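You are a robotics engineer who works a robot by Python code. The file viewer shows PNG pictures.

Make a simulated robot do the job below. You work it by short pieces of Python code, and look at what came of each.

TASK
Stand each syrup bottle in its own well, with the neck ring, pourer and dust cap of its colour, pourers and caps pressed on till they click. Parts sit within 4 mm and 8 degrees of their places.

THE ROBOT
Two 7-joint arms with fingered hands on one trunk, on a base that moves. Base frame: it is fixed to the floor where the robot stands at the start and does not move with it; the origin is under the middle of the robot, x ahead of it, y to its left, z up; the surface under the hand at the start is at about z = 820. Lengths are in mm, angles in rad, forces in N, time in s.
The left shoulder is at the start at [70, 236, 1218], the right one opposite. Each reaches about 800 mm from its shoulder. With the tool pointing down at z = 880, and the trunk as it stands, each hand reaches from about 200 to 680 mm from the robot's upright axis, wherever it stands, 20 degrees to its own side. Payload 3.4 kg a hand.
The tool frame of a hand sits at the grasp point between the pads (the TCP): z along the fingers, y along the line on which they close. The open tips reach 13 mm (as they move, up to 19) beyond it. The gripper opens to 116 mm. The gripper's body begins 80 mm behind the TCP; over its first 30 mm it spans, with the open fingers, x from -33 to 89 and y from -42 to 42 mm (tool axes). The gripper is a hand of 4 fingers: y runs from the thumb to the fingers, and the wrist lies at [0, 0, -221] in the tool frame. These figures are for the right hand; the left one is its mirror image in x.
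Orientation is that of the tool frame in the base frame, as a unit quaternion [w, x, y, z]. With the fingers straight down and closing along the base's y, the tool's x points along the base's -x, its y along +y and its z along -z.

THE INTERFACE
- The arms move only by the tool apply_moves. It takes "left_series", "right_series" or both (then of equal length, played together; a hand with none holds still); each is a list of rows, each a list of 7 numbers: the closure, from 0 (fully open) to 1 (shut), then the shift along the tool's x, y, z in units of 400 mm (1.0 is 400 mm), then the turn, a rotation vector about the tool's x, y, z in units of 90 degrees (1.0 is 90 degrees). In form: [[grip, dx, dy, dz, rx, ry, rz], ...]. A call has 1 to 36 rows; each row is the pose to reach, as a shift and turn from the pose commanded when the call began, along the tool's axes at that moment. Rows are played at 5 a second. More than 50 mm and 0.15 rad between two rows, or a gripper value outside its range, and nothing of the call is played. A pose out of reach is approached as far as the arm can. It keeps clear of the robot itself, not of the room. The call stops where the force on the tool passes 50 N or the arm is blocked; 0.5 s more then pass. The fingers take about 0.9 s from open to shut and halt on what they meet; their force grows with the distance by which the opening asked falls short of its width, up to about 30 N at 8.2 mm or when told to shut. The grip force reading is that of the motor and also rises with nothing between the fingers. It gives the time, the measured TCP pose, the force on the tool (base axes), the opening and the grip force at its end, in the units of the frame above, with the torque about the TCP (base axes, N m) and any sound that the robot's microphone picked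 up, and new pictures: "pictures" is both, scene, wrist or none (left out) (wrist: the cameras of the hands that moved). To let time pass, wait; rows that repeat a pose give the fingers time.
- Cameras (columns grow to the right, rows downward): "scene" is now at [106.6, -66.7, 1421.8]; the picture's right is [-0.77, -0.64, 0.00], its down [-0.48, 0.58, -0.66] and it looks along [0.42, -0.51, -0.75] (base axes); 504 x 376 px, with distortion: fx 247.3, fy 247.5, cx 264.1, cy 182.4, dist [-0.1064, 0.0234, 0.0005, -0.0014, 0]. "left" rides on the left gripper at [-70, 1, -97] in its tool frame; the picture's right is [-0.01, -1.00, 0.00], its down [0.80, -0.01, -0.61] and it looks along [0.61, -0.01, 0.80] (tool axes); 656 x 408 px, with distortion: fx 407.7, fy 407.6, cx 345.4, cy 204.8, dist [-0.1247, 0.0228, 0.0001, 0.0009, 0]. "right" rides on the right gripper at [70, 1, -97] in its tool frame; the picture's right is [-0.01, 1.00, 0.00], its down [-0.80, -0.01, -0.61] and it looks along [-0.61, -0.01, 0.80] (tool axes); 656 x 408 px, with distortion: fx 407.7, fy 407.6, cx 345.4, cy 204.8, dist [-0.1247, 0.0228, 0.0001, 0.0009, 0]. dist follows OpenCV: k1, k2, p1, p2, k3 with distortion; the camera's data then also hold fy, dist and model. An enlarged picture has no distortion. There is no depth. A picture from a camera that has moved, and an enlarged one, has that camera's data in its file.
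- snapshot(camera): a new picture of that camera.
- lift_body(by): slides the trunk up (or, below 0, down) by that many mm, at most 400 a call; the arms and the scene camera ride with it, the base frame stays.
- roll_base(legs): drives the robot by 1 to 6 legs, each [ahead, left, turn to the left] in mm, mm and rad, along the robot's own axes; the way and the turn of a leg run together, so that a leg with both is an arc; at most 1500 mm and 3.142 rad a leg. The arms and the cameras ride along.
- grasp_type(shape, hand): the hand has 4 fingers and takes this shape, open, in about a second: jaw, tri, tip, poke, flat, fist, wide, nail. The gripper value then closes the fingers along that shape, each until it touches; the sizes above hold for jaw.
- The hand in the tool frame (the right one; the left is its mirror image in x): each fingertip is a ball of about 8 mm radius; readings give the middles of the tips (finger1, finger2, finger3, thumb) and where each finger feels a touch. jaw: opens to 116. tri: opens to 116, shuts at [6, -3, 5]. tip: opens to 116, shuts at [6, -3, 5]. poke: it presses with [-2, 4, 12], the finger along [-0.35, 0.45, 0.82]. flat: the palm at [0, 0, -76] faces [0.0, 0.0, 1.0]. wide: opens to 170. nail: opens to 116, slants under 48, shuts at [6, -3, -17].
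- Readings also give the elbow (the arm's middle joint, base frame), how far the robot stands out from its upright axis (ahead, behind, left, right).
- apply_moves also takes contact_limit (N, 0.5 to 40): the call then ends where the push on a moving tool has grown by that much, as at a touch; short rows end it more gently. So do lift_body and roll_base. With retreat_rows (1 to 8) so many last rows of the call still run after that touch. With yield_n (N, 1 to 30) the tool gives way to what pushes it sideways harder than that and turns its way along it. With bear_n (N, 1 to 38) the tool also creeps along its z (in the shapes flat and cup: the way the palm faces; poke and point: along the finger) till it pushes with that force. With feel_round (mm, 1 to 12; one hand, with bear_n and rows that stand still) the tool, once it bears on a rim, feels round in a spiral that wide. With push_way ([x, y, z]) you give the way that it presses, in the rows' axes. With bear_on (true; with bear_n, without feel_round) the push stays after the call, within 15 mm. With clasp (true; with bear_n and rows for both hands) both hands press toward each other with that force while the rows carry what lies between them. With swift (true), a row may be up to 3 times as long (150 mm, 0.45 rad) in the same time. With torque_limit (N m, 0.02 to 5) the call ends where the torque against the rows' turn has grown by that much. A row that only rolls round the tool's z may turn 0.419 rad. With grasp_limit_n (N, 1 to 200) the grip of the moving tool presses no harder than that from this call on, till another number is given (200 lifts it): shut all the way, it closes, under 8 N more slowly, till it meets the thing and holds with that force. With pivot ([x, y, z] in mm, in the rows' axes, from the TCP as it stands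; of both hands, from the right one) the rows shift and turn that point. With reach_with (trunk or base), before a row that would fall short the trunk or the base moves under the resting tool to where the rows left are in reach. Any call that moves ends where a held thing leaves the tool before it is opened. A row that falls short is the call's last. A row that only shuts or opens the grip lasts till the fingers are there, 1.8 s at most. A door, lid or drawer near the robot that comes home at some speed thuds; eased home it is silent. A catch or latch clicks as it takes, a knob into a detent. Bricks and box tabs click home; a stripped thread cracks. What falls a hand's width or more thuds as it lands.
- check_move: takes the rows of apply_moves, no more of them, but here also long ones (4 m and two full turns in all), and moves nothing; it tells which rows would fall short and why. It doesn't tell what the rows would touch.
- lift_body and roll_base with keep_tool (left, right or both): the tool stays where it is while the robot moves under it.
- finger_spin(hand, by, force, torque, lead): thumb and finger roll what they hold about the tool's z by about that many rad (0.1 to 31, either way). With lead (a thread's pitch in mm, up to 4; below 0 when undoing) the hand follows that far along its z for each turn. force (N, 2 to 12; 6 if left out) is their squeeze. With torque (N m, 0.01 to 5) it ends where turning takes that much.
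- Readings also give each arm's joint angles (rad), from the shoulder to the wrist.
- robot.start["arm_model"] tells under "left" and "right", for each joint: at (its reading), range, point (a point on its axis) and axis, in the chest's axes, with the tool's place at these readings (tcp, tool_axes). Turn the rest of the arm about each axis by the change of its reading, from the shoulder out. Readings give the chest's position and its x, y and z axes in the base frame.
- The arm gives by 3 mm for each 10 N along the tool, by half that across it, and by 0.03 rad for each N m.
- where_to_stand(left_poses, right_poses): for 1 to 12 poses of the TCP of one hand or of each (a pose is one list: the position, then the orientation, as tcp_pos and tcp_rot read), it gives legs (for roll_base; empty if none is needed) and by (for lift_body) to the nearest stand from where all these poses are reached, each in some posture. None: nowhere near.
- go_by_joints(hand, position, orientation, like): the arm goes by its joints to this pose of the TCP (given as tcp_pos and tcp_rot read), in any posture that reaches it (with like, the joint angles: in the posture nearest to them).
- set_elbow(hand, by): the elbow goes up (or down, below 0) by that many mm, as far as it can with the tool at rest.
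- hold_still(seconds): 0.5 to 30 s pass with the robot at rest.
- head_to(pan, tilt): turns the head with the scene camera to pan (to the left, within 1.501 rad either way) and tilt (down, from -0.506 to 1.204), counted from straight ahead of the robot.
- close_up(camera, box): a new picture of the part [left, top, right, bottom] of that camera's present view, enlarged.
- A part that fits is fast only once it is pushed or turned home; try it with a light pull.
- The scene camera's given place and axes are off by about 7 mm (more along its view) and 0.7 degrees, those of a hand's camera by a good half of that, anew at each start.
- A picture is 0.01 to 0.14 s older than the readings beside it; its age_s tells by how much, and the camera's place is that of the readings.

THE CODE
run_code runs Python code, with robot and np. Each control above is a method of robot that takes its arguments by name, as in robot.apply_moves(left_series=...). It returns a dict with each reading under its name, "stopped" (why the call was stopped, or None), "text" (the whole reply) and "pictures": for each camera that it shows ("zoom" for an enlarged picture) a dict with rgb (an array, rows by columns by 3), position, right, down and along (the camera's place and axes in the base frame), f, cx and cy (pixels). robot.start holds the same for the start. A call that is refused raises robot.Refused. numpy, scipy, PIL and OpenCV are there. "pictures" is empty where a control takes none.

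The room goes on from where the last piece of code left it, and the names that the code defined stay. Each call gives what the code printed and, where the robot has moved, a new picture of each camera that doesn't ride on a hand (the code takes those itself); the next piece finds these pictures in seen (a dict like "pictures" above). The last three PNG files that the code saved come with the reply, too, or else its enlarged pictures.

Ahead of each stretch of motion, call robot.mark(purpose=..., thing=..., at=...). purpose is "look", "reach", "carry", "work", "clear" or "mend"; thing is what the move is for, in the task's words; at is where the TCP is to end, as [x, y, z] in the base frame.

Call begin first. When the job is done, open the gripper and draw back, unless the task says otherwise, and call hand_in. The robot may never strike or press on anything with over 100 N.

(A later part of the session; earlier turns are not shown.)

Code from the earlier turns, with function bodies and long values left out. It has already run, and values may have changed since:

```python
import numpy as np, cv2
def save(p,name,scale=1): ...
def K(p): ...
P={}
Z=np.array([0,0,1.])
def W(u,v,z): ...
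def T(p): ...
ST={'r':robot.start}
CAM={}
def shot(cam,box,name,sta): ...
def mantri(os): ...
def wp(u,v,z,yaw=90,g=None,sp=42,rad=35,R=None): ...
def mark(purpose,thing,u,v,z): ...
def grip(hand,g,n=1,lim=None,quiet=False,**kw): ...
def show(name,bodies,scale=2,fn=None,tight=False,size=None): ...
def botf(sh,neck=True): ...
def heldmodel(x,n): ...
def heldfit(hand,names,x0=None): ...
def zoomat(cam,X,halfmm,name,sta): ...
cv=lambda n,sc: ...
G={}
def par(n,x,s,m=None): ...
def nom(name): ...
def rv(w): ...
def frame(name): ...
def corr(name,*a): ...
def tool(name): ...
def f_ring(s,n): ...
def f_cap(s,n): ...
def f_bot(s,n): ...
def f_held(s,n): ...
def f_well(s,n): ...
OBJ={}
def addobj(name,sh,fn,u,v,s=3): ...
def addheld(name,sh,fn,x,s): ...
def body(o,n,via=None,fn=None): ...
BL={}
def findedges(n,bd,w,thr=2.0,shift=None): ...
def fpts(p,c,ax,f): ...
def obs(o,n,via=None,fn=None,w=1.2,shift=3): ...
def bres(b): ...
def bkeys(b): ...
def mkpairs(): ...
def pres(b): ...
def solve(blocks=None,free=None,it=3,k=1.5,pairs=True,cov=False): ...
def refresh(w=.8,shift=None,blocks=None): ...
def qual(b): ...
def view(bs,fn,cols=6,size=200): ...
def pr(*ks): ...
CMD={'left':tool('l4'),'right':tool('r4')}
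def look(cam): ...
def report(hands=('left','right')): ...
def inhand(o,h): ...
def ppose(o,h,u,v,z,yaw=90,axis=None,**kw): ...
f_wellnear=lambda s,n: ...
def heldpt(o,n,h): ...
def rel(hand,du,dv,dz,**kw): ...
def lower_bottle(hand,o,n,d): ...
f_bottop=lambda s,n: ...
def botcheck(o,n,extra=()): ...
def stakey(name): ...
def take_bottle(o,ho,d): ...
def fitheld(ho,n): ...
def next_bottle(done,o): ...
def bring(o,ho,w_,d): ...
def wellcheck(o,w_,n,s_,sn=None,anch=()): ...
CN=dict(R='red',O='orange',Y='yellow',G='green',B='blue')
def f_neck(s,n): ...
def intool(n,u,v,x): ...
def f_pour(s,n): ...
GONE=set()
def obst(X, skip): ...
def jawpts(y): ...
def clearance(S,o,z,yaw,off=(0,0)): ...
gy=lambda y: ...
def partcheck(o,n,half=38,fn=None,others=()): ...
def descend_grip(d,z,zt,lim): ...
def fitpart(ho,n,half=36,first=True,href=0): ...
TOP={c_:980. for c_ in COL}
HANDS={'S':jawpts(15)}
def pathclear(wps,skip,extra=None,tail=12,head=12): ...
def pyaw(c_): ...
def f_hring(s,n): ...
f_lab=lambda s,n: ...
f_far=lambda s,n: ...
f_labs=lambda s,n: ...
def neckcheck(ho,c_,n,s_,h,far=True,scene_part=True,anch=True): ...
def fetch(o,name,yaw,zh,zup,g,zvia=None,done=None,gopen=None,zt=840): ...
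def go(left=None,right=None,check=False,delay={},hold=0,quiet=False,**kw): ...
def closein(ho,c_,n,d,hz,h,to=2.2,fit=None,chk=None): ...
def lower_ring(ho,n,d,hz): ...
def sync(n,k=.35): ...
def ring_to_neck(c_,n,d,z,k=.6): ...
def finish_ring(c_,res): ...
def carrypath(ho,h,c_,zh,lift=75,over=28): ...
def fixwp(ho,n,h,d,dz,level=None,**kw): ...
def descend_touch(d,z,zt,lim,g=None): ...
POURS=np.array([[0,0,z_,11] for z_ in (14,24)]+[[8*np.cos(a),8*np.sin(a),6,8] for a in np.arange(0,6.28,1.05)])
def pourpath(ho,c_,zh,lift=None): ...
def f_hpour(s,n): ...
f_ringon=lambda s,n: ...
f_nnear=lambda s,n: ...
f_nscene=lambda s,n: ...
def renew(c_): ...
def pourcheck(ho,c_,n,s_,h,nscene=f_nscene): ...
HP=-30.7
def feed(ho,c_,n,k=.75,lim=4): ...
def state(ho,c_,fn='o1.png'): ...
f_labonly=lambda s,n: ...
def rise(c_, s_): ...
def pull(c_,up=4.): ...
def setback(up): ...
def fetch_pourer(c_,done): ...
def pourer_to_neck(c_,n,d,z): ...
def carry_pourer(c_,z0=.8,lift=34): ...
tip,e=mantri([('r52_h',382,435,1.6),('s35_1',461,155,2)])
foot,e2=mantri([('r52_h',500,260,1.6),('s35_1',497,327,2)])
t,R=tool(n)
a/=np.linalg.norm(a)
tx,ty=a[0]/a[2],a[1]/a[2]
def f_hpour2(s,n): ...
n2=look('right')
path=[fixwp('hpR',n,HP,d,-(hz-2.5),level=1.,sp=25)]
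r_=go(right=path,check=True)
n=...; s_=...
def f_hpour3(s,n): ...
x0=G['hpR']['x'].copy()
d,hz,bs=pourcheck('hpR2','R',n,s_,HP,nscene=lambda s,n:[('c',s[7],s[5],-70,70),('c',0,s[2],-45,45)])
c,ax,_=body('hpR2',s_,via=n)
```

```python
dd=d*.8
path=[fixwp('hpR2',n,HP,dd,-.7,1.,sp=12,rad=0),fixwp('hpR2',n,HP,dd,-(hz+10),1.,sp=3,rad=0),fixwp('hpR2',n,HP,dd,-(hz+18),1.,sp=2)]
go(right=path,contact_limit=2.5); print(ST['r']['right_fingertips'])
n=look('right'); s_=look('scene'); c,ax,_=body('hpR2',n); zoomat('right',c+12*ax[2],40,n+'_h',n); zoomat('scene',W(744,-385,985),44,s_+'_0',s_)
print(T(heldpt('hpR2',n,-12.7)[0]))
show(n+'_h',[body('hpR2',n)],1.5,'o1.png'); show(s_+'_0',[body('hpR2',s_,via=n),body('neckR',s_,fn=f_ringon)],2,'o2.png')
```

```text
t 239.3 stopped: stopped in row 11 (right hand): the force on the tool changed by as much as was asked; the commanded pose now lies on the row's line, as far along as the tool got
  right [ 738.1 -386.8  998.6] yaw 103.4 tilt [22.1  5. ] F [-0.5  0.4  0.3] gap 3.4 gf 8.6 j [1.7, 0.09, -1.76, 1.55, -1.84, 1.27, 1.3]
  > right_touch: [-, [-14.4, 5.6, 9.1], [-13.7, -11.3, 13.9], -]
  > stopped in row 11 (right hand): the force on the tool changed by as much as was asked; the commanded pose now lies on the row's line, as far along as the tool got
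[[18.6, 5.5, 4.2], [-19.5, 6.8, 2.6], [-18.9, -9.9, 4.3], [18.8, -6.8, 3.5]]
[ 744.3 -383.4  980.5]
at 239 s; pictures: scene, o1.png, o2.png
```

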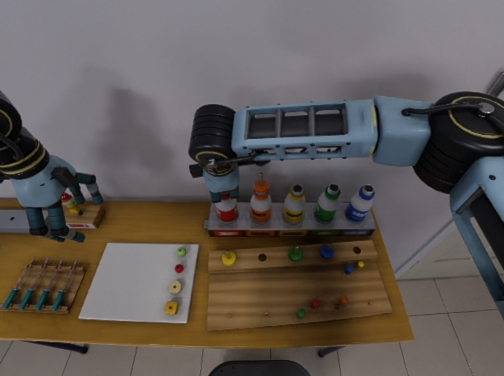

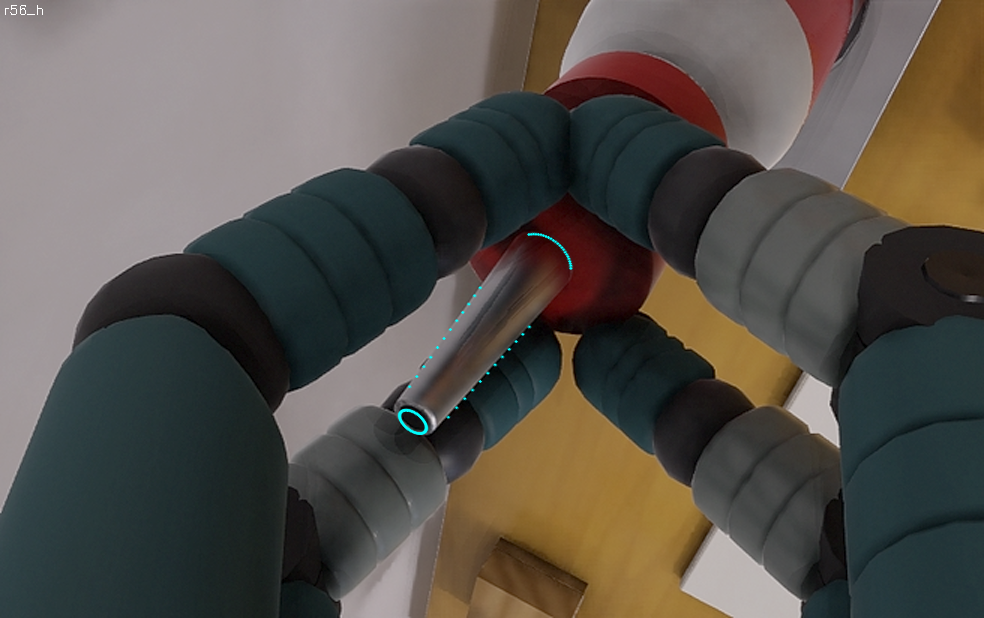

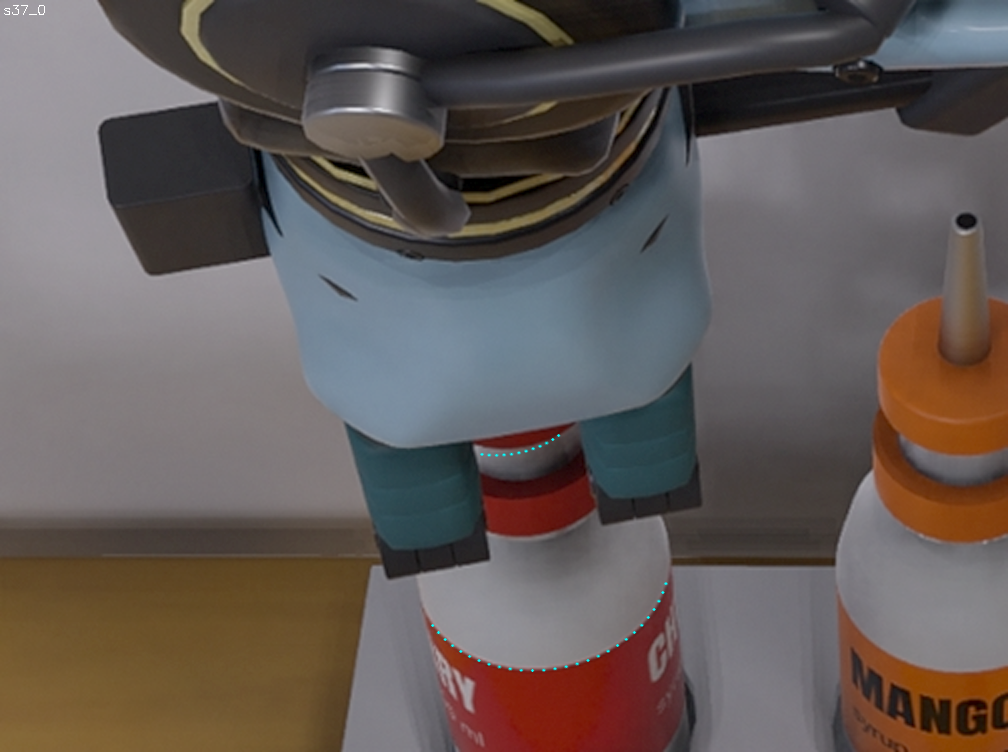

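```python
grip('right',gy(23),quiet=True)
x=G['neckR']['x']; yw=pyaw('R')
go(right=[wp(x[0]+.3,x[1]-.8,992.3,yw,sp=30)])
n=look('right'); s_=look('scene')
par('pR',[x[0],x[1],993.9,0,0],[2,2,2,.03,.03]); OBJ['pR']=dict(sh='sh_pour',fn=lambda s,n:f_hpour(s,n)+([('c',-s[2],s[1],-50,50)] if CAM[n]!='scene' else []),kind='free')
def seatcheck(o,c_,n,s_):
    nk='neck'+c_; renew(c_); x=G[nk]['x']
    zoomat('right',W(x[0],x[1],1004),40,n+'_h',n); shot('right',[210,0,480,168],n+'_0',n); zoomat('scene',W(*x,990),48,s_+'_0',s_)
    obs(nk,n+'_0',fn=f_lab,w=.8,shift=2.5); obs(nk,s_+'_0',fn=f_ringon,w=.8,shift=2); obs(o,n+'_h',w=.8,shift=3); obs(o,s_+'_0',w=.8,shift=3)
    bs=[BL[k] for k in ((nk,n+'_0'),(nk,s_+'_0'),(o,n+'_h'),(o,s_+'_0'))]
    solve(bs,free=['st_'+n,'st_'+s_,nk,o],it=2); refresh(.6,blocks=bs); solve(it=1); print([qual(b) for b in bs]); g=G[o]['x']
    print(o,g[:3],'tilt',np.degrees(g[3:]),'flange above rim %.1f'%(g[2]-12.73-G['sh_neck']['x'][0]),'neck',G[nk]['x'],'tool - part',T(tool(n)[0])-g[:3]); view(bs,'o1.png',4,330); return T(tool(n)[0])-g[:3]
e=seatcheck('pR','R',n,s_)
```

```text
t 242.4 stopped: None
  right [ 743.1 -383.3  993.2] yaw 103.1 tilt [ 0.1 -0. ] F [-1.  -0.3 -0.9] gap 31.6 gf 0.1 j [1.61, -0.12, -1.66, 0.99, -1.49, 1.51, 0.87]
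['neckR/r57_0 95%', 'neckR/s38_0 100%', 'pR/r57_h 98%', 'pR/s38_0 68%']
pR [ 745.2 -384.7  993.7] tilt [0.  0.2] flange above rim 1.2 neck [ 745.2 -384.9] tool - part [-1.2 -0.1 -2. ]
at 242 s; pictures: scene, o1.png
```

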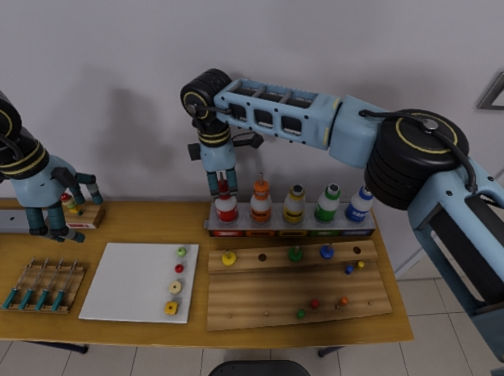

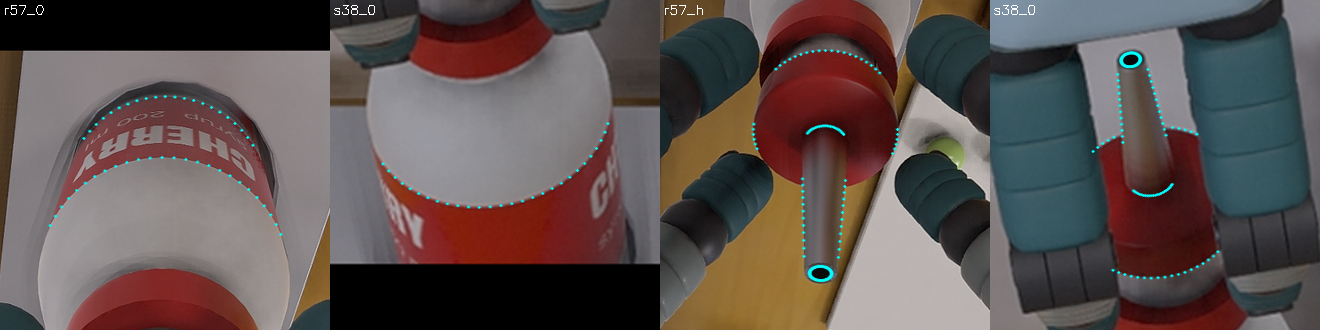

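```python
go(right=[rel('right',.7,0,.3,g=gy(17),sp=1)],quiet=True)
r_=grip('right',1,lim=10)
ntouch=lambda r_:sum(t is not None for t in r_.get('right_touch',[]))
def press(c_,what='pourer',dz=-7.5,lim=16,z=993):
    mark('work',CN[c_]+' '+what,*G['neck'+c_]['x'],z)
    r_=go(right=[rel('right',0,0,dz,sp=1)],contact_limit=lim); return r_.get('heard')
if ntouch(r_)==4:
    hd=press('R'); G['hpR']['x'][:]=[.6,.5,-1.5,0,0]; n,h2,hz=state('hpR','R')
    if hd and hz<.7: up=pull('R')
```

```text
t 246.7 stopped: None
  right [ 745.2 -384.9  992.5] yaw 103.1 tilt [ 0.1 -0. ] F [0.6 0.8 0.2] gap 8.7 gf 10.2 j [1.61, -0.12, -1.66, 0.98, -1.49, 1.52, 0.87]
  > right_mean force: [-0.02, 0.06, 0.18]
  > right_touch: [[14.6, 7.8, 4.1], [-14.6, 6.8, 5.0], [-13.9, -9.0, 4.0], [14.2, -8.1, 4.1]]
tips [[19.2, 10.4, 4.3], [-19.0, 10.0, 3.9], [-18.9, -11.0, 3.7], [19.1, -9.6, 3.6]]
t 248.5 stopped: None
  right [ 744.4 -383.4  990.3] yaw 103.1 tilt [0.3 0. ] F [-0.   0.9  8.7] gap 8.7 gf 10.1 j [1.61, -0.12, -1.66, 0.98, -1.49, 1.51, 0.87]
  > right_touch: [[15.1, 5.0, 2.1], [-14.1, 6.7, 2.4], [-15.3, -5.2, 2.5], [16.6, -6.8, 3.5]]
['neckR/r58_0 93%', 'neckR/s39_0 100%', 'hpR_r58/r58_h 97%', 'hpR_r58/s39_0 70%']
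st_r58 [-0.38, -0.31, 0.7, 0.1, 0.38, 0.04] +- [0.6, 0.58, 0.37, 1.18, 1.26, 1.49]
neckR [745.21, -384.89] +- [0.58, 0.55]
hpR_r58 [1.01, -0.53, -3.67] [0.1 0.3]
part point [ 745.7 -385.2  980.9] above neck 1.2 minus neck [0.46, -0.27] tilt [0.1 0.1] tool-cmd [-1.4  1.6  4.9]
at 249 s; pictures: scene, o1.png
```

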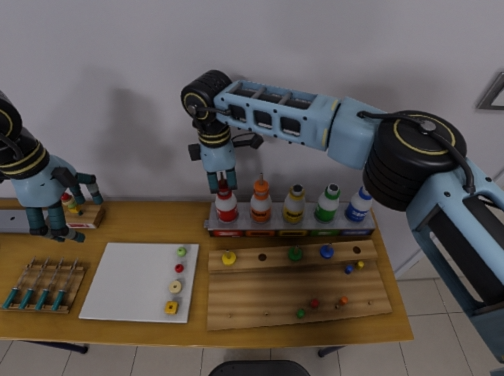

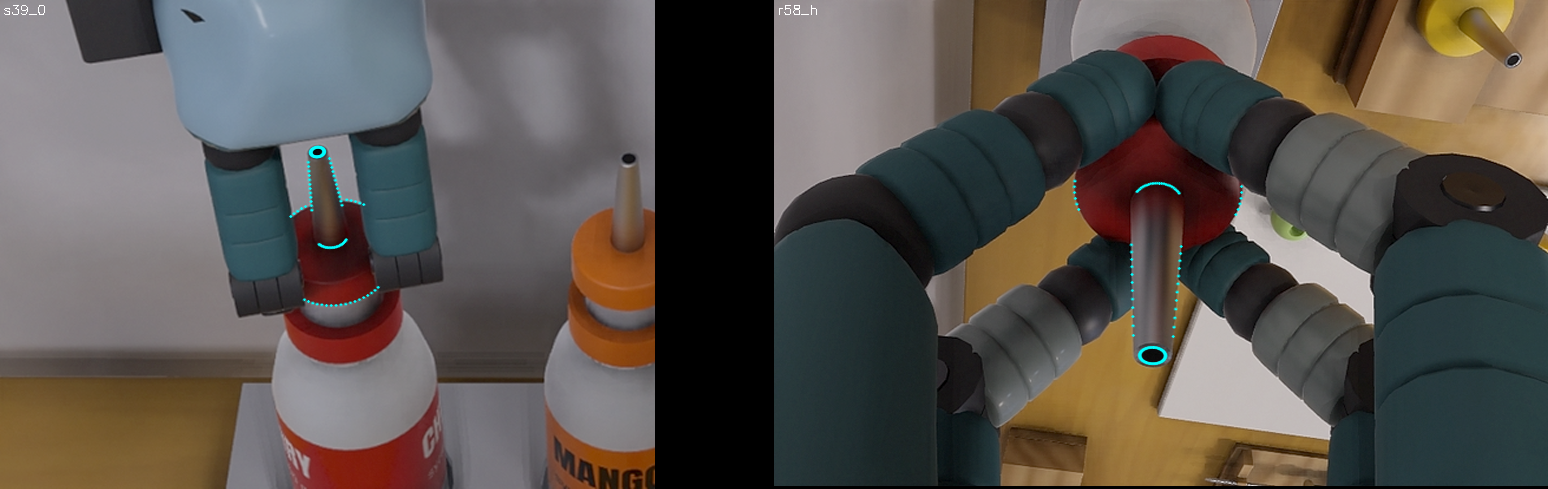

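```python
print(ST['r']['right_fingertips'])
hd=press('R',dz=-4,lim=10); print(ST['r']['right_fingertips']); G['hpR']['x'][:]=G[h2]['x']; n,h2,hz=state('hpR','R')
```

```text
[[19.5, 5.8, 2.7], [-19.0, 8.4, 3.5], [-19.9, -6.3, 1.9], [19.7, -9.1, 3.2]]
t 249.8 stopped: None
  right [ 744.5 -385.3  987.7] yaw 103.0 tilt [0.4 0.1] F [-0.7  0.2 17.4] gap 9.5 gf 9.7 j [1.6, -0.13, -1.66, 0.97, -1.49, 1.5, 0.86]
  > right_touch: [[16.0, 4.2, 2.3], [-14.4, 4.8, 2.8], [-16.2, -3.8, 2.5], [16.2, -6.5, 3.2]]
  > heard: snap
[[19.5, 5.8, 2.7], [-19.0, 8.4, 3.5], [-19.9, -6.3, 1.9], [19.7, -9.1, 3.2]]
['neckR/r59_0 93%', 'neckR/s40_0 100%', 'hpR_r59/r59_h 96%', 'hpR_r59/s40_0 68%']
st_r59 [-0.12, -0.03, 1.16, 0.11, 0.54, 0.02] +- [0.6, 0.58, 0.37, 1.19, 1.27, 1.49]
neckR [745.41, -385.12] +- [0.58, 0.55]
hpR_r59 [1.2, -0.69, -4.59] [-0.1  0.5]
part point [ 745.7 -385.3  979.8] above neck 0.2 minus neck [0.32, -0.21] tilt [ 0.2 -0. ] tool-cmd [-1.5  1.5  6.8]
at 250 s; pictures: scene, o1.png
```

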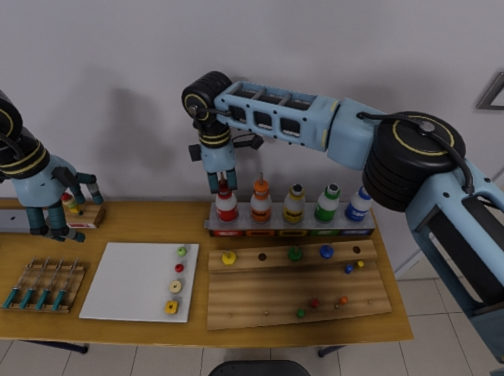

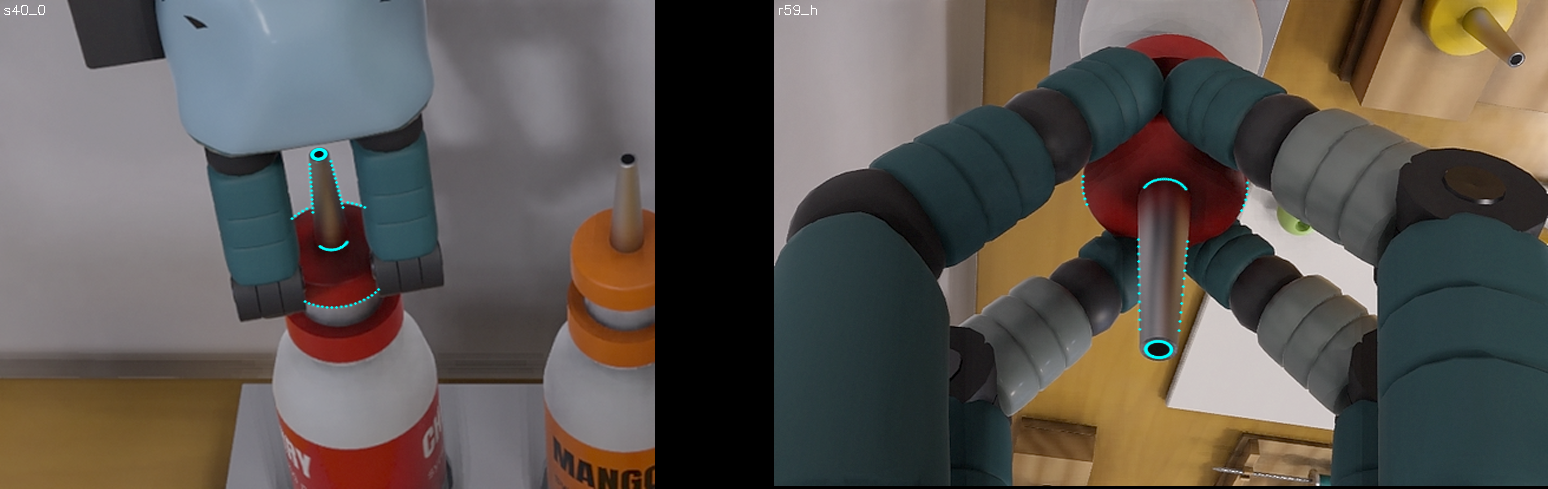

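```python
up=pull('R')
if up>2:
    setback(up); TOP['R']=1028.5
    res=fetch_pourer('Y','red pourer')
```

```text
pull: bottle rose by 2.1 mm (np.float64(-0.0249948667484432), 'tmp/s41_b 100%') (np.float64(2.1059401942587783), 'tmp/s42_b 100%') F [ 0.3 -0.1 -0.2] heard None touches 4
(12.0, 'botR', array([ 746.3, -385.8, 1032.1]))
12 rows; every row is in reach
t 257.1 stopped: None
  right [ 627.6 -396.1  889.5] yaw 93.7 tilt [ 0.2 -0.2] F [ 0.2  0.1 -0.5] gap 29.9 gf 0.0 j [1.49, 0.04, -1.82, 1.55, -1.65, 1.31, 1.46]
['pourY/r61_0 96%']
st_r61 [0.91, 0.37, -0.19, 0.17, -0.28, -0.1] +- [0.3, 0.34, 0.38, 1.4, 1.37, 1.49]
tool [ 628.4 -395.5  888.6] minus part [-0.6 -0.1] tool-cmd [-0.6 -0.1 -1.4] tilt [ 0.  -0.1]
at 257 s; pictures: scene, o2.png
```

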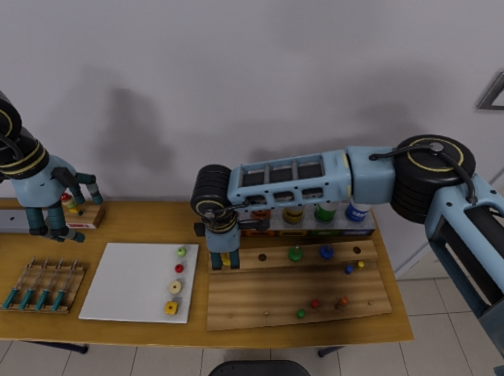

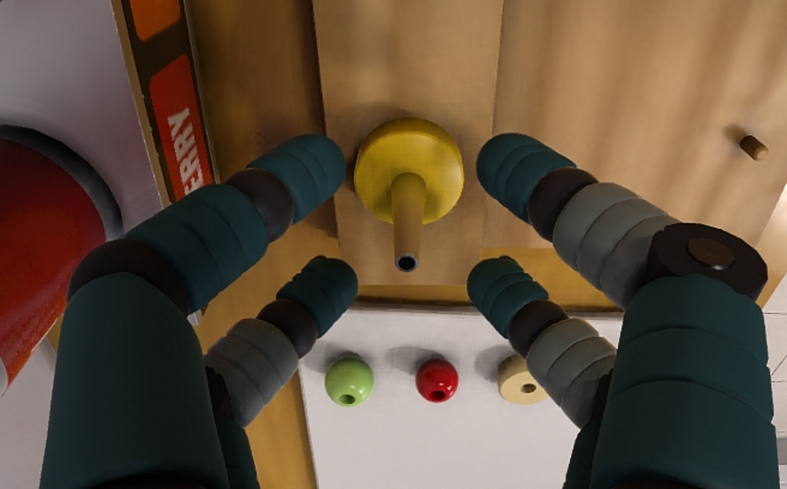

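```python
def grip_pourer(c_,n,d,z,zt=861.8):
    dd=(d-[.4,0])*.6
    r_=go(right=[rel('right',-dd[0],-dd[1],-(z-zt)*.4,sp=5,rad=0,g=gy(21)),rel('right',-dd[0],-dd[1],zt+2.5-z,sp=5,rad=0),rel('right',-dd[0],-dd[1],zt-z,sp=1.2)],contact_limit=2)
    n=look('right'); d,z,bs=partcheck('pour'+c_,n,half=45)
    if z>862.7: go(right=[rel('right',0,0,862.0-z,sp=1)],contact_limit=2)
    r_=grip('right',1,lim=7); return r_,z
r_,z=grip_pourer('Y',*res)
n=look('right'); zoomat('right',body('pourY',n)[0]+8*Z,42,n+'_0',n); show(n+'_0',[body('pourY',n)],1.4,'o1.png')
```

```text
t 259.0 stopped: None
  right [ 627.7 -395.   863.9] yaw 93.7 tilt [ 0.2 -0.2] F [-0.1 -0.8 -0.3] gap 25.6 gf 0.0 j [1.44, 0.03, -1.86, 1.51, -1.69, 1.27, 1.45]
['pourY/r62_0 93%']
st_r62 [-0.1, 0.88, 0.78, 0.35, -0.07, 0.08] +- [0.28, 0.32, 0.31, 1.42, 1.39, 1.49]
tool [ 628.6 -395.4  863.5] minus part [-0.4 -0. ] tool-cmd [-1.  -0.1  0.4] tilt [ 0.1 -0.1]
t 259.9 stopped: None
  right [ 627.4 -394.7  862.3] yaw 93.7 tilt [ 0.2 -0.2] F [-0.  -0.1 -0.1] gap 25.6 gf 0.1 j [1.44, 0.02, -1.86, 1.5, -1.69, 1.27, 1.45]
  > right_touch: [-, -, -, [17.4, -23.4, 15.4]]
t 261.4 stopped: None
  right [ 627.4 -394.7  862. ] yaw 93.7 tilt [ 0.2 -0.2] F [-0.9  0.1 -0.2] gap 9.4 gf 6.5 j [1.44, 0.02, -1.86, 1.5, -1.69, 1.27, 1.45]
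  > right_mean force: [0.4, -0.4, 0.82]
  > right_touch: [[13.8, 7.1, 4.1], [-13.5, 9.1, 4.0], [-13.2, -7.4, 3.4], [13.7, -6.6, 3.8]]
tips [[18.6, 9.9, 2.6], [-19.9, 12.4, 3.5], [-19.2, -10.5, 3.9], [19.1, -9.0, 2.5]]
at 261 s; pictures: scene, o1.png
```

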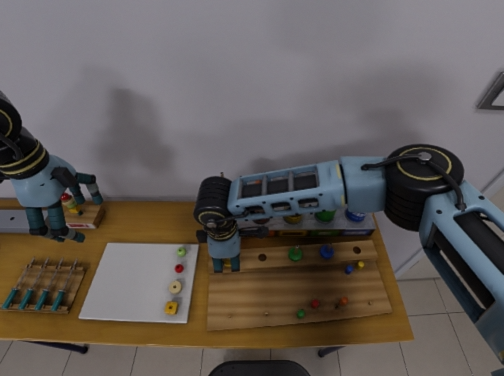

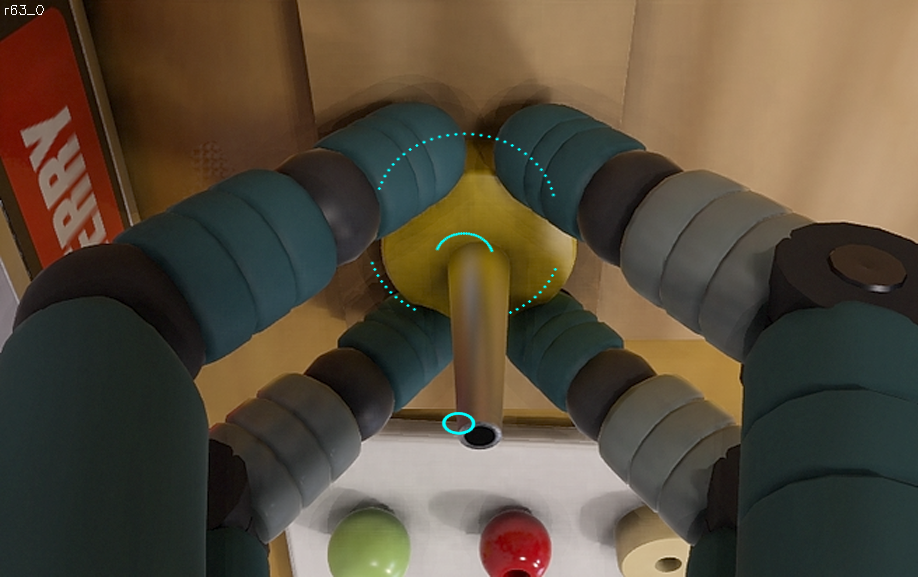

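```python
def inhandfit(o,n,x0=(.6,.3,1.2,0,0),s=(1,1.5,1.5,.008,.02)):
    addheld(o,'sh_pour',f_hpour,x0,s); bs=fitpart(o,n,half=40,href=12); BL.pop((o,n+'_h')); return bs
inhandfit('t1',n); show(n+'_h',[body('t1',n)],1.3,'o1.png')
for nn in ('r40','r41','r42','r44','r51'):
    addheld('t2','sh_pour',f_hpour,[.6,.3,1.2,0,0],[1,1.5,1.5,.008,.02]); b=dict(o='t2',n=nn+'_h',via=None,fn=None,E=findedges(nn+'_h',body('t2',nn),1,shift=2.5))
    for w in (.8,.5,.5): solve([b],free=['t2'],it=1); refresh(w,blocks=[b])
    print(nn,G['t2']['x'][:3],np.degrees(G['t2']['x'][3:]),qual(b))
```

```text
t1 [-0.75, 1.25, 1.13] tilt deg [-0.4 -0.4] ['t1/r63_h 94%']
r40 [0.6 1.2 1.9] [-0.3 -0.3] t2/r40_h 100%
r41 [0.6 1.  0.8] [-0.  -0.7] t2/r41_h 99%
r42 [0.9 0.7 0.5] [ 0.1 -0.7] t2/r42_h 96%
r44 [0.9 0.6 0.5] [-0.  -0.7] t2/r44_h 96%
r51 [1.  1.4 1.3] [-0.   0.4] t2/r51_h 75%
at 261 s; pictures: o1.png
```

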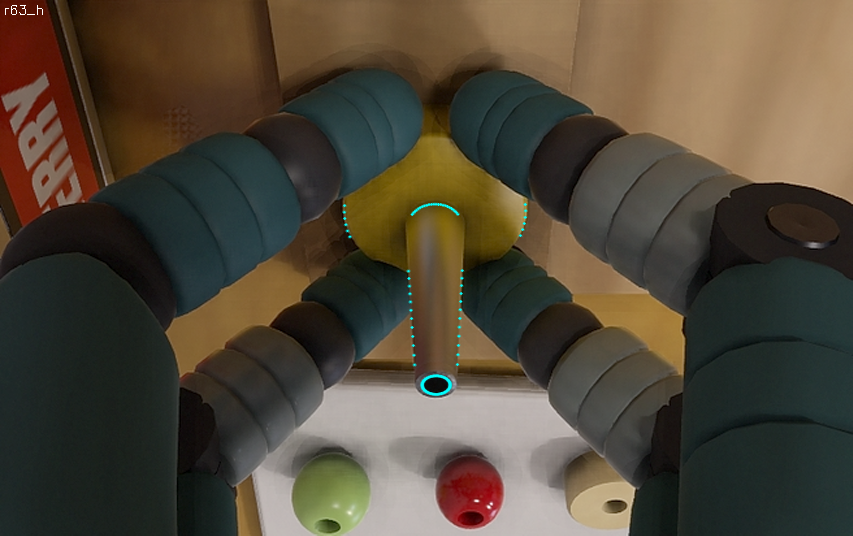

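```python
mark('carry','yellow pourer',*G['neckY']['x'],994)
r_=go(right=[rel('right',0,0,24,sp=10)],hold=2); print(r_['right_fingertips'])
n=look('right'); inhandfit('t1',n,G['t1']['x']*[1,1,1,0,0]); show(n+'_h',[body('t1',n)],1.3,'o1.png')
```

```text
t 262.7 stopped: None
  right [ 627.2 -395.8  886.7] yaw 93.7 tilt [ 0.2 -0.1] F [ 1.7  0.3 -0.3] gap 9.8 gf 6.9 j [1.48, 0.04, -1.83, 1.54, -1.66, 1.31, 1.46]
  > right_mean force: [-0.32, -0.29, -0.13]
  > right_touch: [[14.7, 7.5, 4.5], [-14.4, 8.8, 4.6], [-14.0, -7.1, 3.5], [14.1, -6.3, 4.1]]
[[18.6, 9.9, 2.6], [-19.0, 12.8, 4.6], [-19.2, -10.5, 3.9], [19.1, -9.0, 2.5]]
t1 [0.52, 1.29, 0.46] tilt deg [ 0.2 -0.2] ['t1/r64_h 98%']
at 263 s; pictures: scene, o1.png
```

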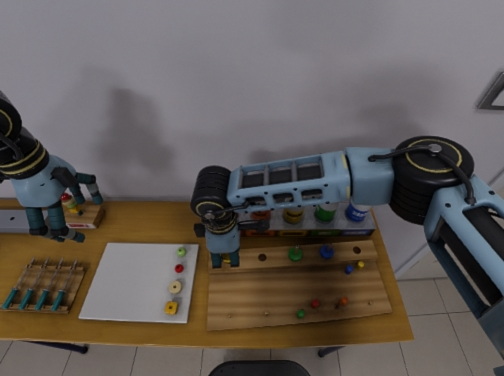

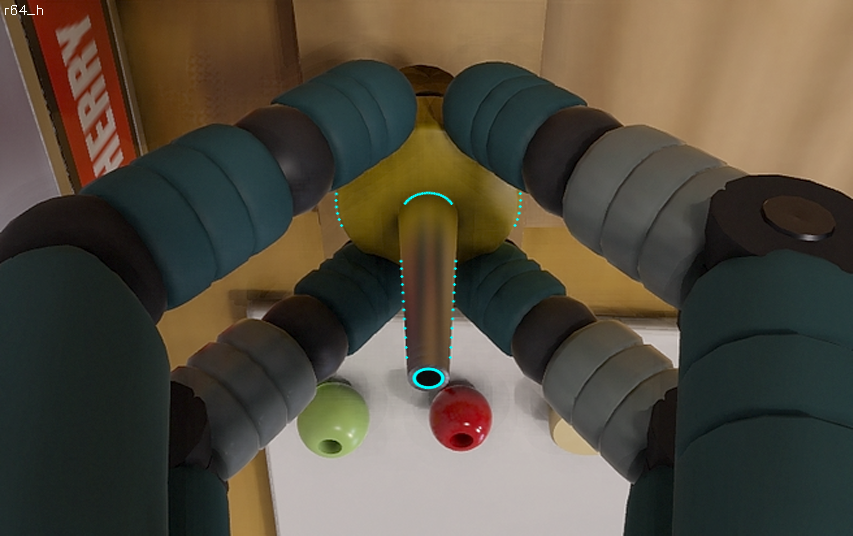

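```python
def carry_pourer(c_,x0):
    ho='hp'+c_; addheld(ho,'sh_pour',f_hpour,list(x0[:3])+[0,0],[1,1.3,1.5,.02,.02]); HANDS['S']=jawpts(9); GONE.add('pour'+c_)
    path=pourpath(ho,c_,1005,lift=18); path[0]['sp']=30; cl=pathclear(path,'pour'+c_,POURS,head=12,tail=14); print(cl); r_=go(right=path,check=True)
    if cl[0]<4 or 'every row' not in r_['text']: print('NOT MOVED'); return None
    r_=go(right=path)
    n=look('right'); s_=look('scene'); d,hz,bs=pourcheck(ho,c_,n,s_,HP); view(bs,'o1.png',4,330); return n,d,hz
res=carry_pourer('Y',G['t1']['x'])
```

```text
(13.2, 'botO', array([ 679.6, -491.8, 1012.6]))
12 rows; every row is in reach
t 265.7 stopped: None
  right [ 743.8 -554.4 1018. ] yaw 77.0 tilt [ 0.1 -0.3] F [-0.5 -0.5 -0.3] gap 9.9 gf 6.9 j [1.71, 0.47, -1.68, 1.53, -1.45, 1.53, 1.28]
  > right_touch: [[13.4, 8.3, 3.4], [-14.9, 9.1, 3.8], [-14.6, -6.7, 3.4], [14.5, -5.7, 3.0]]
['neckY/r65_0 100%', 'neckY/s43_0 100%', 'hpY/r65_h 97%', 'hpY/s43_0 92%']
st_r65 [0.26, 0.72, 0.17, 0.85, -0.57, 0.04] +- [0.43, 0.42, 0.38, 1.2, 1.18, 1.49]
neckY [743.05, -556.18] +- [0.35, 0.33]
hpY [0.45, 1.06, 0.61] [ 0.5 -0.1]
part point [ 742.7 -555.7  987. ] above neck 7.3 minus neck [-0.37, 0.43] tilt [0.1 0.8] tool-cmd [ 0.5 -0.1  0.1]
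at 266 s; pictures: scene, o1.png
```

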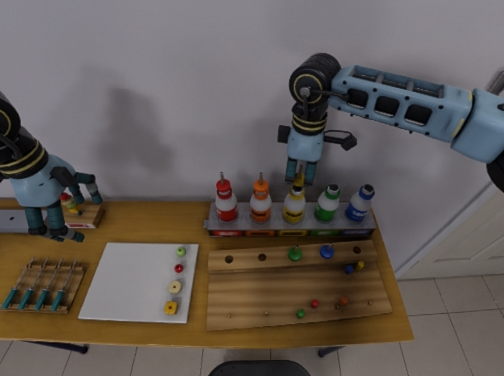

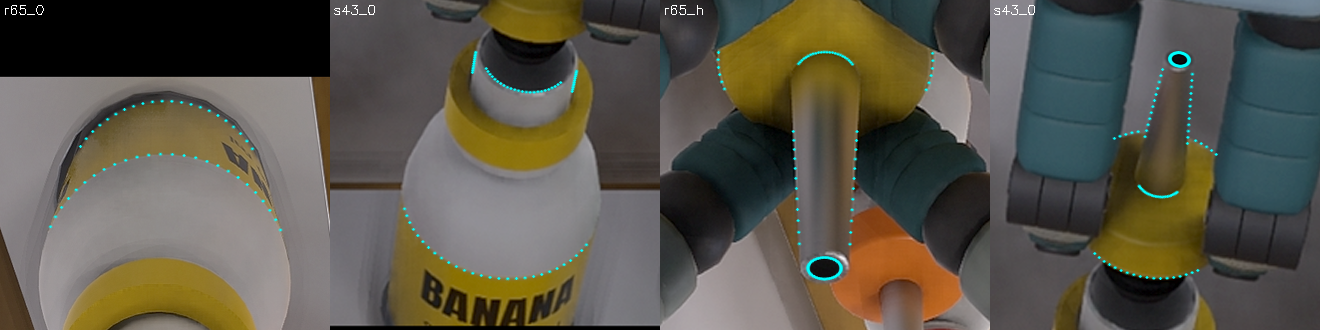

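```python
def press(c_,what='pourer',dz=-9,lim=17,z=993,**kw):
    mark('work',CN[c_]+' '+what,*G['neck'+c_]['x'],z)
    r_=go(right=[rel('right',0,0,dz,sp=1.1)],contact_limit=lim,**kw); return r_.get('heard')
def fit_pourer(c_,n):
    ho='hp'+c_; n,h2,hz=feed(ho,c_,n)
    if not -.5<hz<2.5: print('NOT IN'); return None
    hd=press(c_,grasp_limit_n=10); G[ho]['x'][:]=G[h2]['x']; G[ho]['x'][2]-=1; n,h2,hz=state(ho,c_)
    if not hd and hz>.6: print('NO CLICK'); return None
    return pull(c_,5)
up=fit_pourer('Y',res[0])
```

```text
t 269.3 stopped: stopped in row 15 (right hand): the force on the tool changed by as much as was asked; the commanded pose now lies on the row's line, as far along as the tool got
  right [ 743.5 -554.1  995.1] yaw 77.0 tilt [ 0.1 -0.3] F [0.6 0.4 0.5] gap 10.1 gf 6.9 j [1.67, 0.47, -1.7, 1.54, -1.48, 1.49, 1.28]
  > right_touch: [[13.9, 8.3, 2.8], [-14.7, 9.0, 4.8], [-14.1, -7.2, 4.3], [13.9, -5.5, 3.0]]
  > stopped in row 15 (right hand): the force on the tool changed by as much as was asked; the commanded pose now lies on the row's line, as far along as the tool got
['neckY/r67_0 91%', 'neckY/s44_0 100%', 'hpY_r67/r67_h 96%', 'hpY_r67/s44_0 85%']
st_r67 [0.18, 0.14, -0.01, 1.47, -0.71, -0.01] +- [0.59, 0.59, 0.38, 1.23, 1.24, 1.49]
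neckY [742.97, -555.89] +- [0.58, 0.55]
hpY_r67 [0.52, 0.88, 0.28] [ 0.1 -0.3]
part point [ 742.7 -555.6  980.9] above neck 1.3 minus neck [-0.24, 0.27] tilt [-0.1  0.4] tool-cmd [ 0.   0.2 -0.6]
t 271.3 stopped: None
  right [ 742.2 -554.4  992.2] yaw 76.7 tilt [ 0.1 -0.1] F [ 0.5 -1.2 14.8] gap 9.8 gf 10.2 j [1.66, 0.47, -1.71, 1.53, -1.49, 1.48, 1.28]
  > right_touch: [[14.2, 6.6, 3.8], [-13.8, 8.2, 4.2], [-14.2, -6.8, 3.9], [13.9, -5.5, 2.4]]
  > heard: snap
['neckY/r68_0 85%', 'neckY/s45_0 100%', 'hpY_r68/r68_h 96%', 'hpY_r68/s45_0 87%']
st_r68 [-0.18, -0.84, 0.23, 1.35, -0.03, -0.08] +- [0.59, 0.59, 0.37, 1.27, 1.24, 1.49]
neckY [742.47, -555.02] +- [0.58, 0.55]
hpY_r68 [0.48, 0.8, -0.5] [ 0.4 -0.4]
part point [ 742.4 -554.8  979.7] above neck 0.1 minus neck [-0.11, 0.17] tilt [-0.3  0.4] tool-cmd [-0.5  0.9  6.4]
pull: bottle rose by 3.0 mm (np.float64(-0.8172005104127038), 'tmp/s46_b 100%') (np.float64(2.2038036785119175), 'tmp/s47_b 100%') F [ 0.7 -0.5 -0.7] heard None touches 4
at 273 s; pictures: scene, o1.png
```

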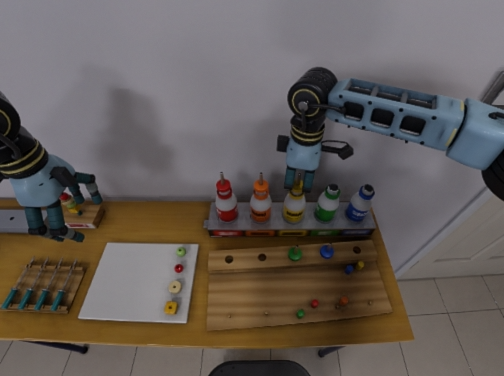

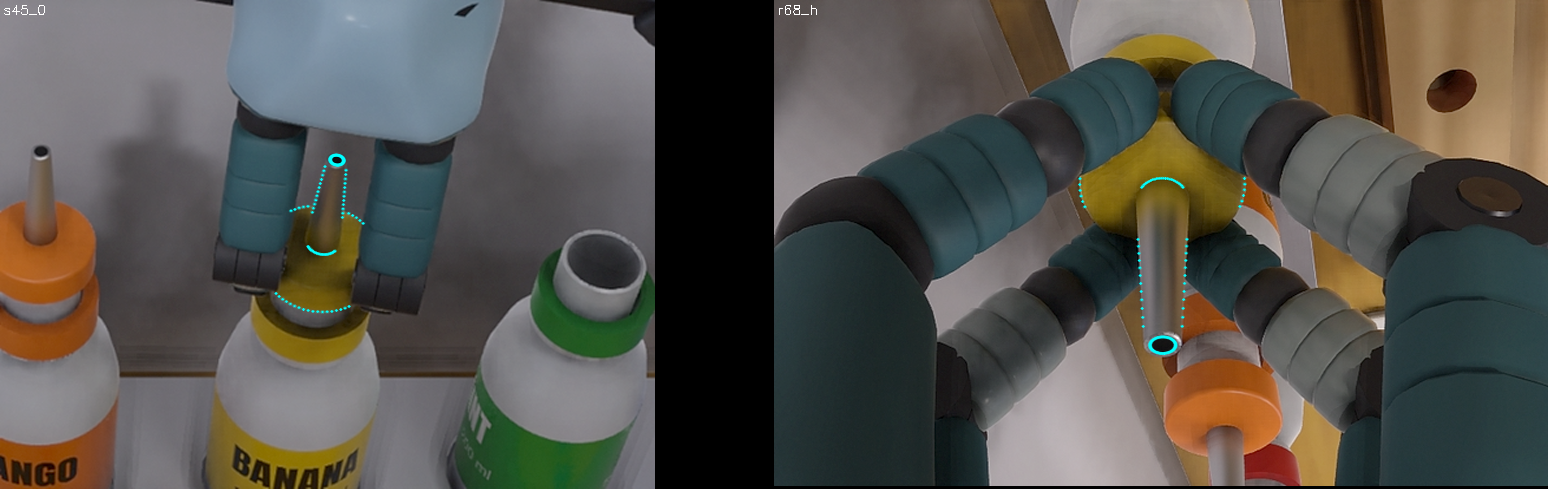

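```python
def take_pourer(c_):
    n,d,z=res; r_,z=grip_pourer(c_,n,d,CMD['right'][0][2],861.7)
    if ntouch(r_)<4 or r_['right_finger_force']<4: print('GRIP ODD'); save(P[look('right')],'o1.png',1.5); return False
    n=look('right'); inhandfit('t1',n)
    if G['t1']['x'][2]>2.3: print('SHALLOW'); return False
    mark('carry',CN[c_]+' pourer',*G['neck'+c_]['x'],994)
    r_=go(right=[rel('right',0,0,24,sp=10)],hold=1); print(r_['right_fingertips'])
    n=look('right'); inhandfit('t1',n,G['t1']['x']*[1,1,1,0,0]); show(n+'_h',[body('t1',n)],1.3,'o1.png')
    g=G['t1']['x']; return ntouch(r_)==4 and g[2]<1.3 and abs(g[4])<.02
setback(up); TOP['Y']=1028.5
res=fetch_pourer('G','yellow pourer')
ok=take_pourer('G') if res else None; print(ok)
```

```text
(12.1, 'botY', array([ 743.7, -555.4, 1030.6]))
12 rows; every row is in reach
t 278.5 stopped: None
  right [ 639.5 -553.5  888.5] yaw 93.8 tilt [ 0.  -0.2] F [ 0.3  0.2 -0.2] gap 29.2 gf 0.0 j [1.5, 0.59, -1.84, 1.93, -1.75, 1.31, 1.31]
['pourG/r70_0 92%']
st_r70 [0.41, 0.2, 0.62, 0.03, 0.13, -0.04] +- [0.3, 0.34, 0.38, 1.4, 1.37, 1.49]
tool [ 640.1 -553.7  888.3] minus part [0.9 1.4] tool-cmd [ 0.9  1.3 -1.7] tilt [ 0.2 -0.1]
t 280.8 stopped: stopped in row 8 (right hand): the force on the tool changed by as much as was asked; the commanded pose now lies on the row's line, as far along as the tool got
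  right [ 637.9 -556.2  862.2] yaw 93.9 tilt [ 0.2 -0.1] F [ 0.5 -1.2  1.4] gap 25.4 gf 0.2 j [1.44, 0.58, -1.87, 1.9, -1.8, 1.26, 1.31]
  > right_touch: [-, [-21.3, 22.0, 14.1], -, [20.5, -23.2, 14.3]]
  > stopped in row 8 (right hand): the force on the tool changed by as much as was asked; the commanded pose now lies on the row's line, as far along as the tool got
['pourG/r72_0 97%']
st_r72 [0.32, 0.49, 0.08, 0.22, 0.14, -0.0] +- [0.28, 0.31, 0.3, 1.42, 1.38, 1.49]
tool [ 638.  -555.5  861.4] minus part [-1.2 -0.4] tool-cmd [-0.9  0.4 -0.4] tilt [ 0.2 -0.1]
t 281.7 stopped: None
  right [ 638.1 -556.   862.6] yaw 93.9 tilt [ 0.2 -0.2] F [ 1.  -0.8  2.5] gap 7.9 gf 2.2 j [1.45, 0.58, -1.87, 1.9, -1.8, 1.26, 1.31]
  > right_mean force: [0.26, -0.28, 1.6]
  > right_touch: [[12.4, 9.7, 6.0], [-15.6, 11.1, 7.7], [-17.9, -11.7, 9.9], [15.9, -11.2, 10.6]]
tips [[20.1, 12.7, 4.6], [-18.9, 14.7, 5.1], [-18.6, -14.2, 5.0], [17.4, -12.2, 4.6]]
GRIP ODD
False
at 282 s; pictures: scene, o2.png, o1.png
```

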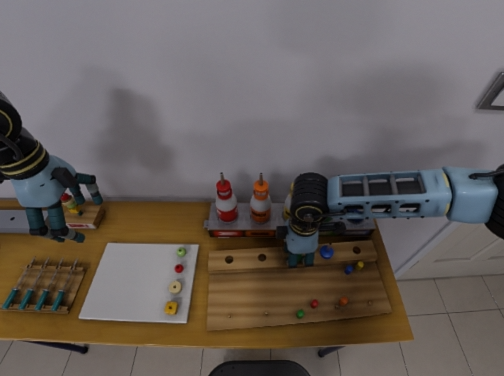

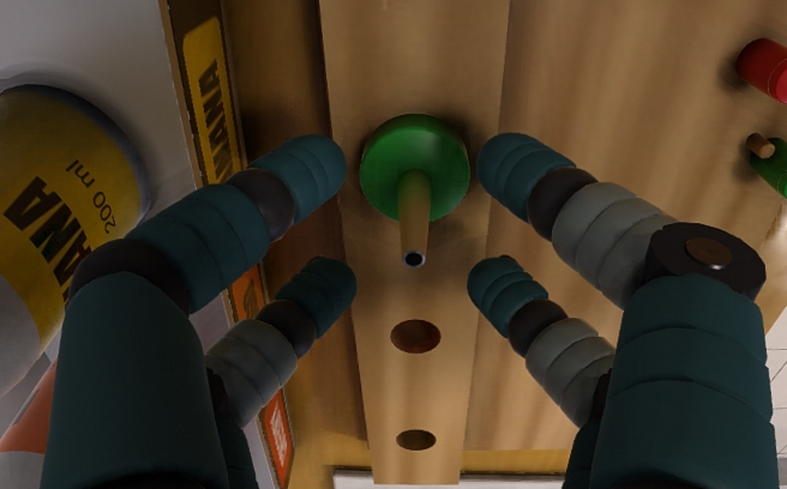

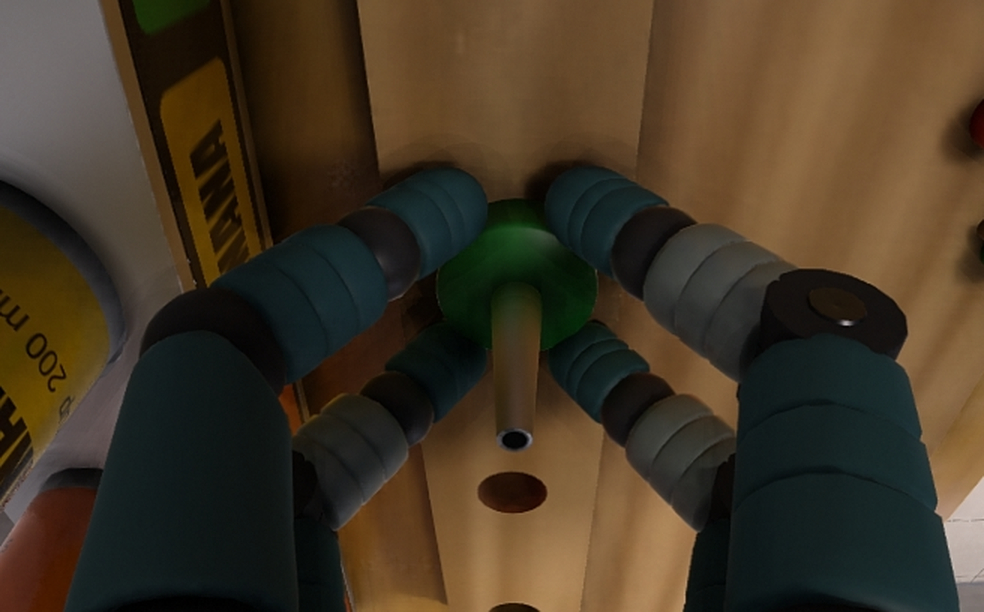

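```python
r_=grip('right',1,n=3,lim=7)
n=look('right'); inhandfit('t1',n); show(n+'_h',[body('t1',n)],1.3,'o1.png')
```

```text
t 282.4 stopped: None
  right [ 638.1 -556.2  862.2] yaw 93.8 tilt [ 0.2 -0.1] F [-0.3 -0.3 -0.5] gap 8.4 gf 7.0 j [1.44, 0.58, -1.87, 1.9, -1.8, 1.26, 1.31]
  > right_mean force: [0.11, -0.28, 0.7]
  > right_touch: [[14.6, 6.8, 4.7], [-14.1, 9.8, 3.6], [-13.2, -7.6, 4.1], [13.9, -5.1, 3.5]]
tips [[18.1, 9.5, 2.9], [-19.2, 10.8, 2.9], [-19.1, -12.3, 4.6], [19.3, -6.9, 3.3]]
t1 [0.38, 0.82, 0.18] tilt deg [ 0.2 -0.3] ['t1/r74_h 99%']
at 282 s; pictures: scene, o1.png
```

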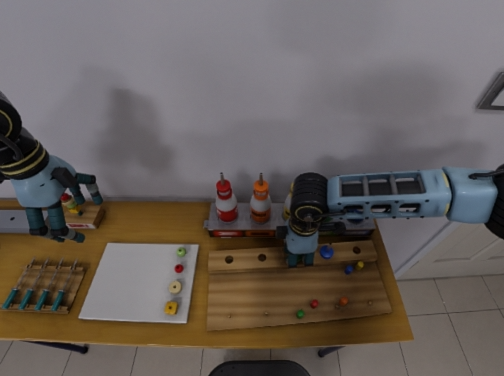

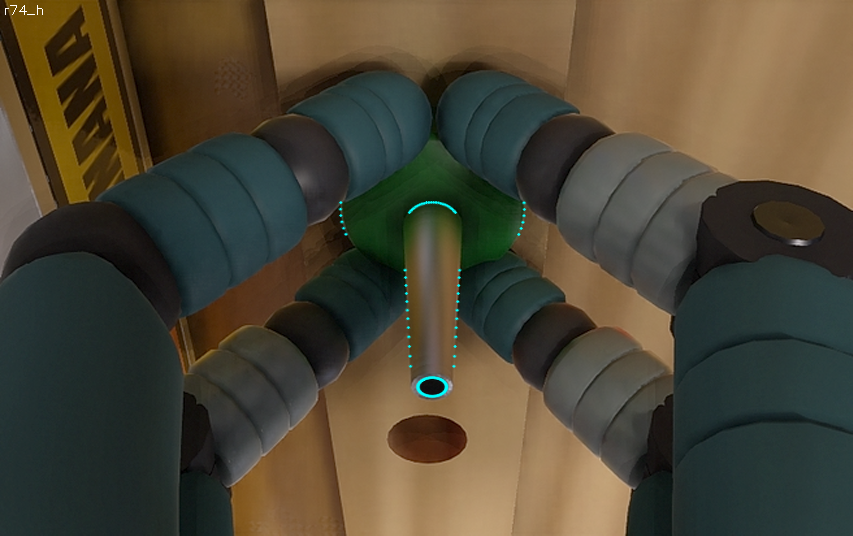

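```python
def carry_pourer(c_,x0):
    ho='hp'+c_; addheld(ho,'sh_pour',f_hpour,[.5,x0[1],min(x0[2],.6),0,0],[1,1.3,1.5,.02,.02]); HANDS['S']=jawpts(9); GONE.add('pour'+c_)
    path=pourpath(ho,c_,1004,lift=36); cl=pathclear(path,'pour'+c_,POURS,head=36,tail=14); print(cl); r_=go(right=path,check=True)
    if cl[0]<4 or 'every row' not in r_['text']: print('NOT MOVED'); return None
    mark('carry',CN[c_]+' pourer',*G['neck'+c_]['x'],994); r_=go(right=path)
    n=look('right'); s_=look('scene'); d,hz,bs=pourcheck(ho,c_,n,s_,HP); view(bs,'o1.png',4,330); return n,d,hz
res=carry_pourer('G',G['t1']['x'])
```

```text
(12.2, 'botG', array([ 737.4, -635.4, 1027.2]))
15 rows; every row is in reach
t 285.9 stopped: None
  right [ 746.8 -639.5 1018.1] yaw 65.0 tilt [ 0.1 -0.1] F [ 0.7 -0.2 -0.2] gap 7.9 gf 7.4 j [1.7, 0.71, -1.68, 1.63, -1.48, 1.54, 1.35]
  > right_touch: [[13.7, 6.4, 4.0], [-14.6, 7.9, 3.8], [-13.4, -9.6, 5.2], [14.6, -5.6, 2.9]]
['neckG/r75_0 91%', 'neckG/s48_0 98%', 'hpG/r75_h 99%', 'hpG/s48_0 89%']
st_r75 [-0.36, -0.7, -0.29, 0.23, 0.89, -0.07] +- [0.42, 0.43, 0.36, 1.27, 1.15, 1.49]
neckG [745.51, -641.36] +- [0.37, 0.34]
hpG [0.02, 0.72, 0.83] [0.6 0.2]
part point [ 745.8 -640.   985.7] above neck 6.1 minus neck [0.27, 1.39] tilt [0.2 0.6] tool-cmd [1.  0.6 0.4]
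at 286 s; pictures: scene, o1.png
```

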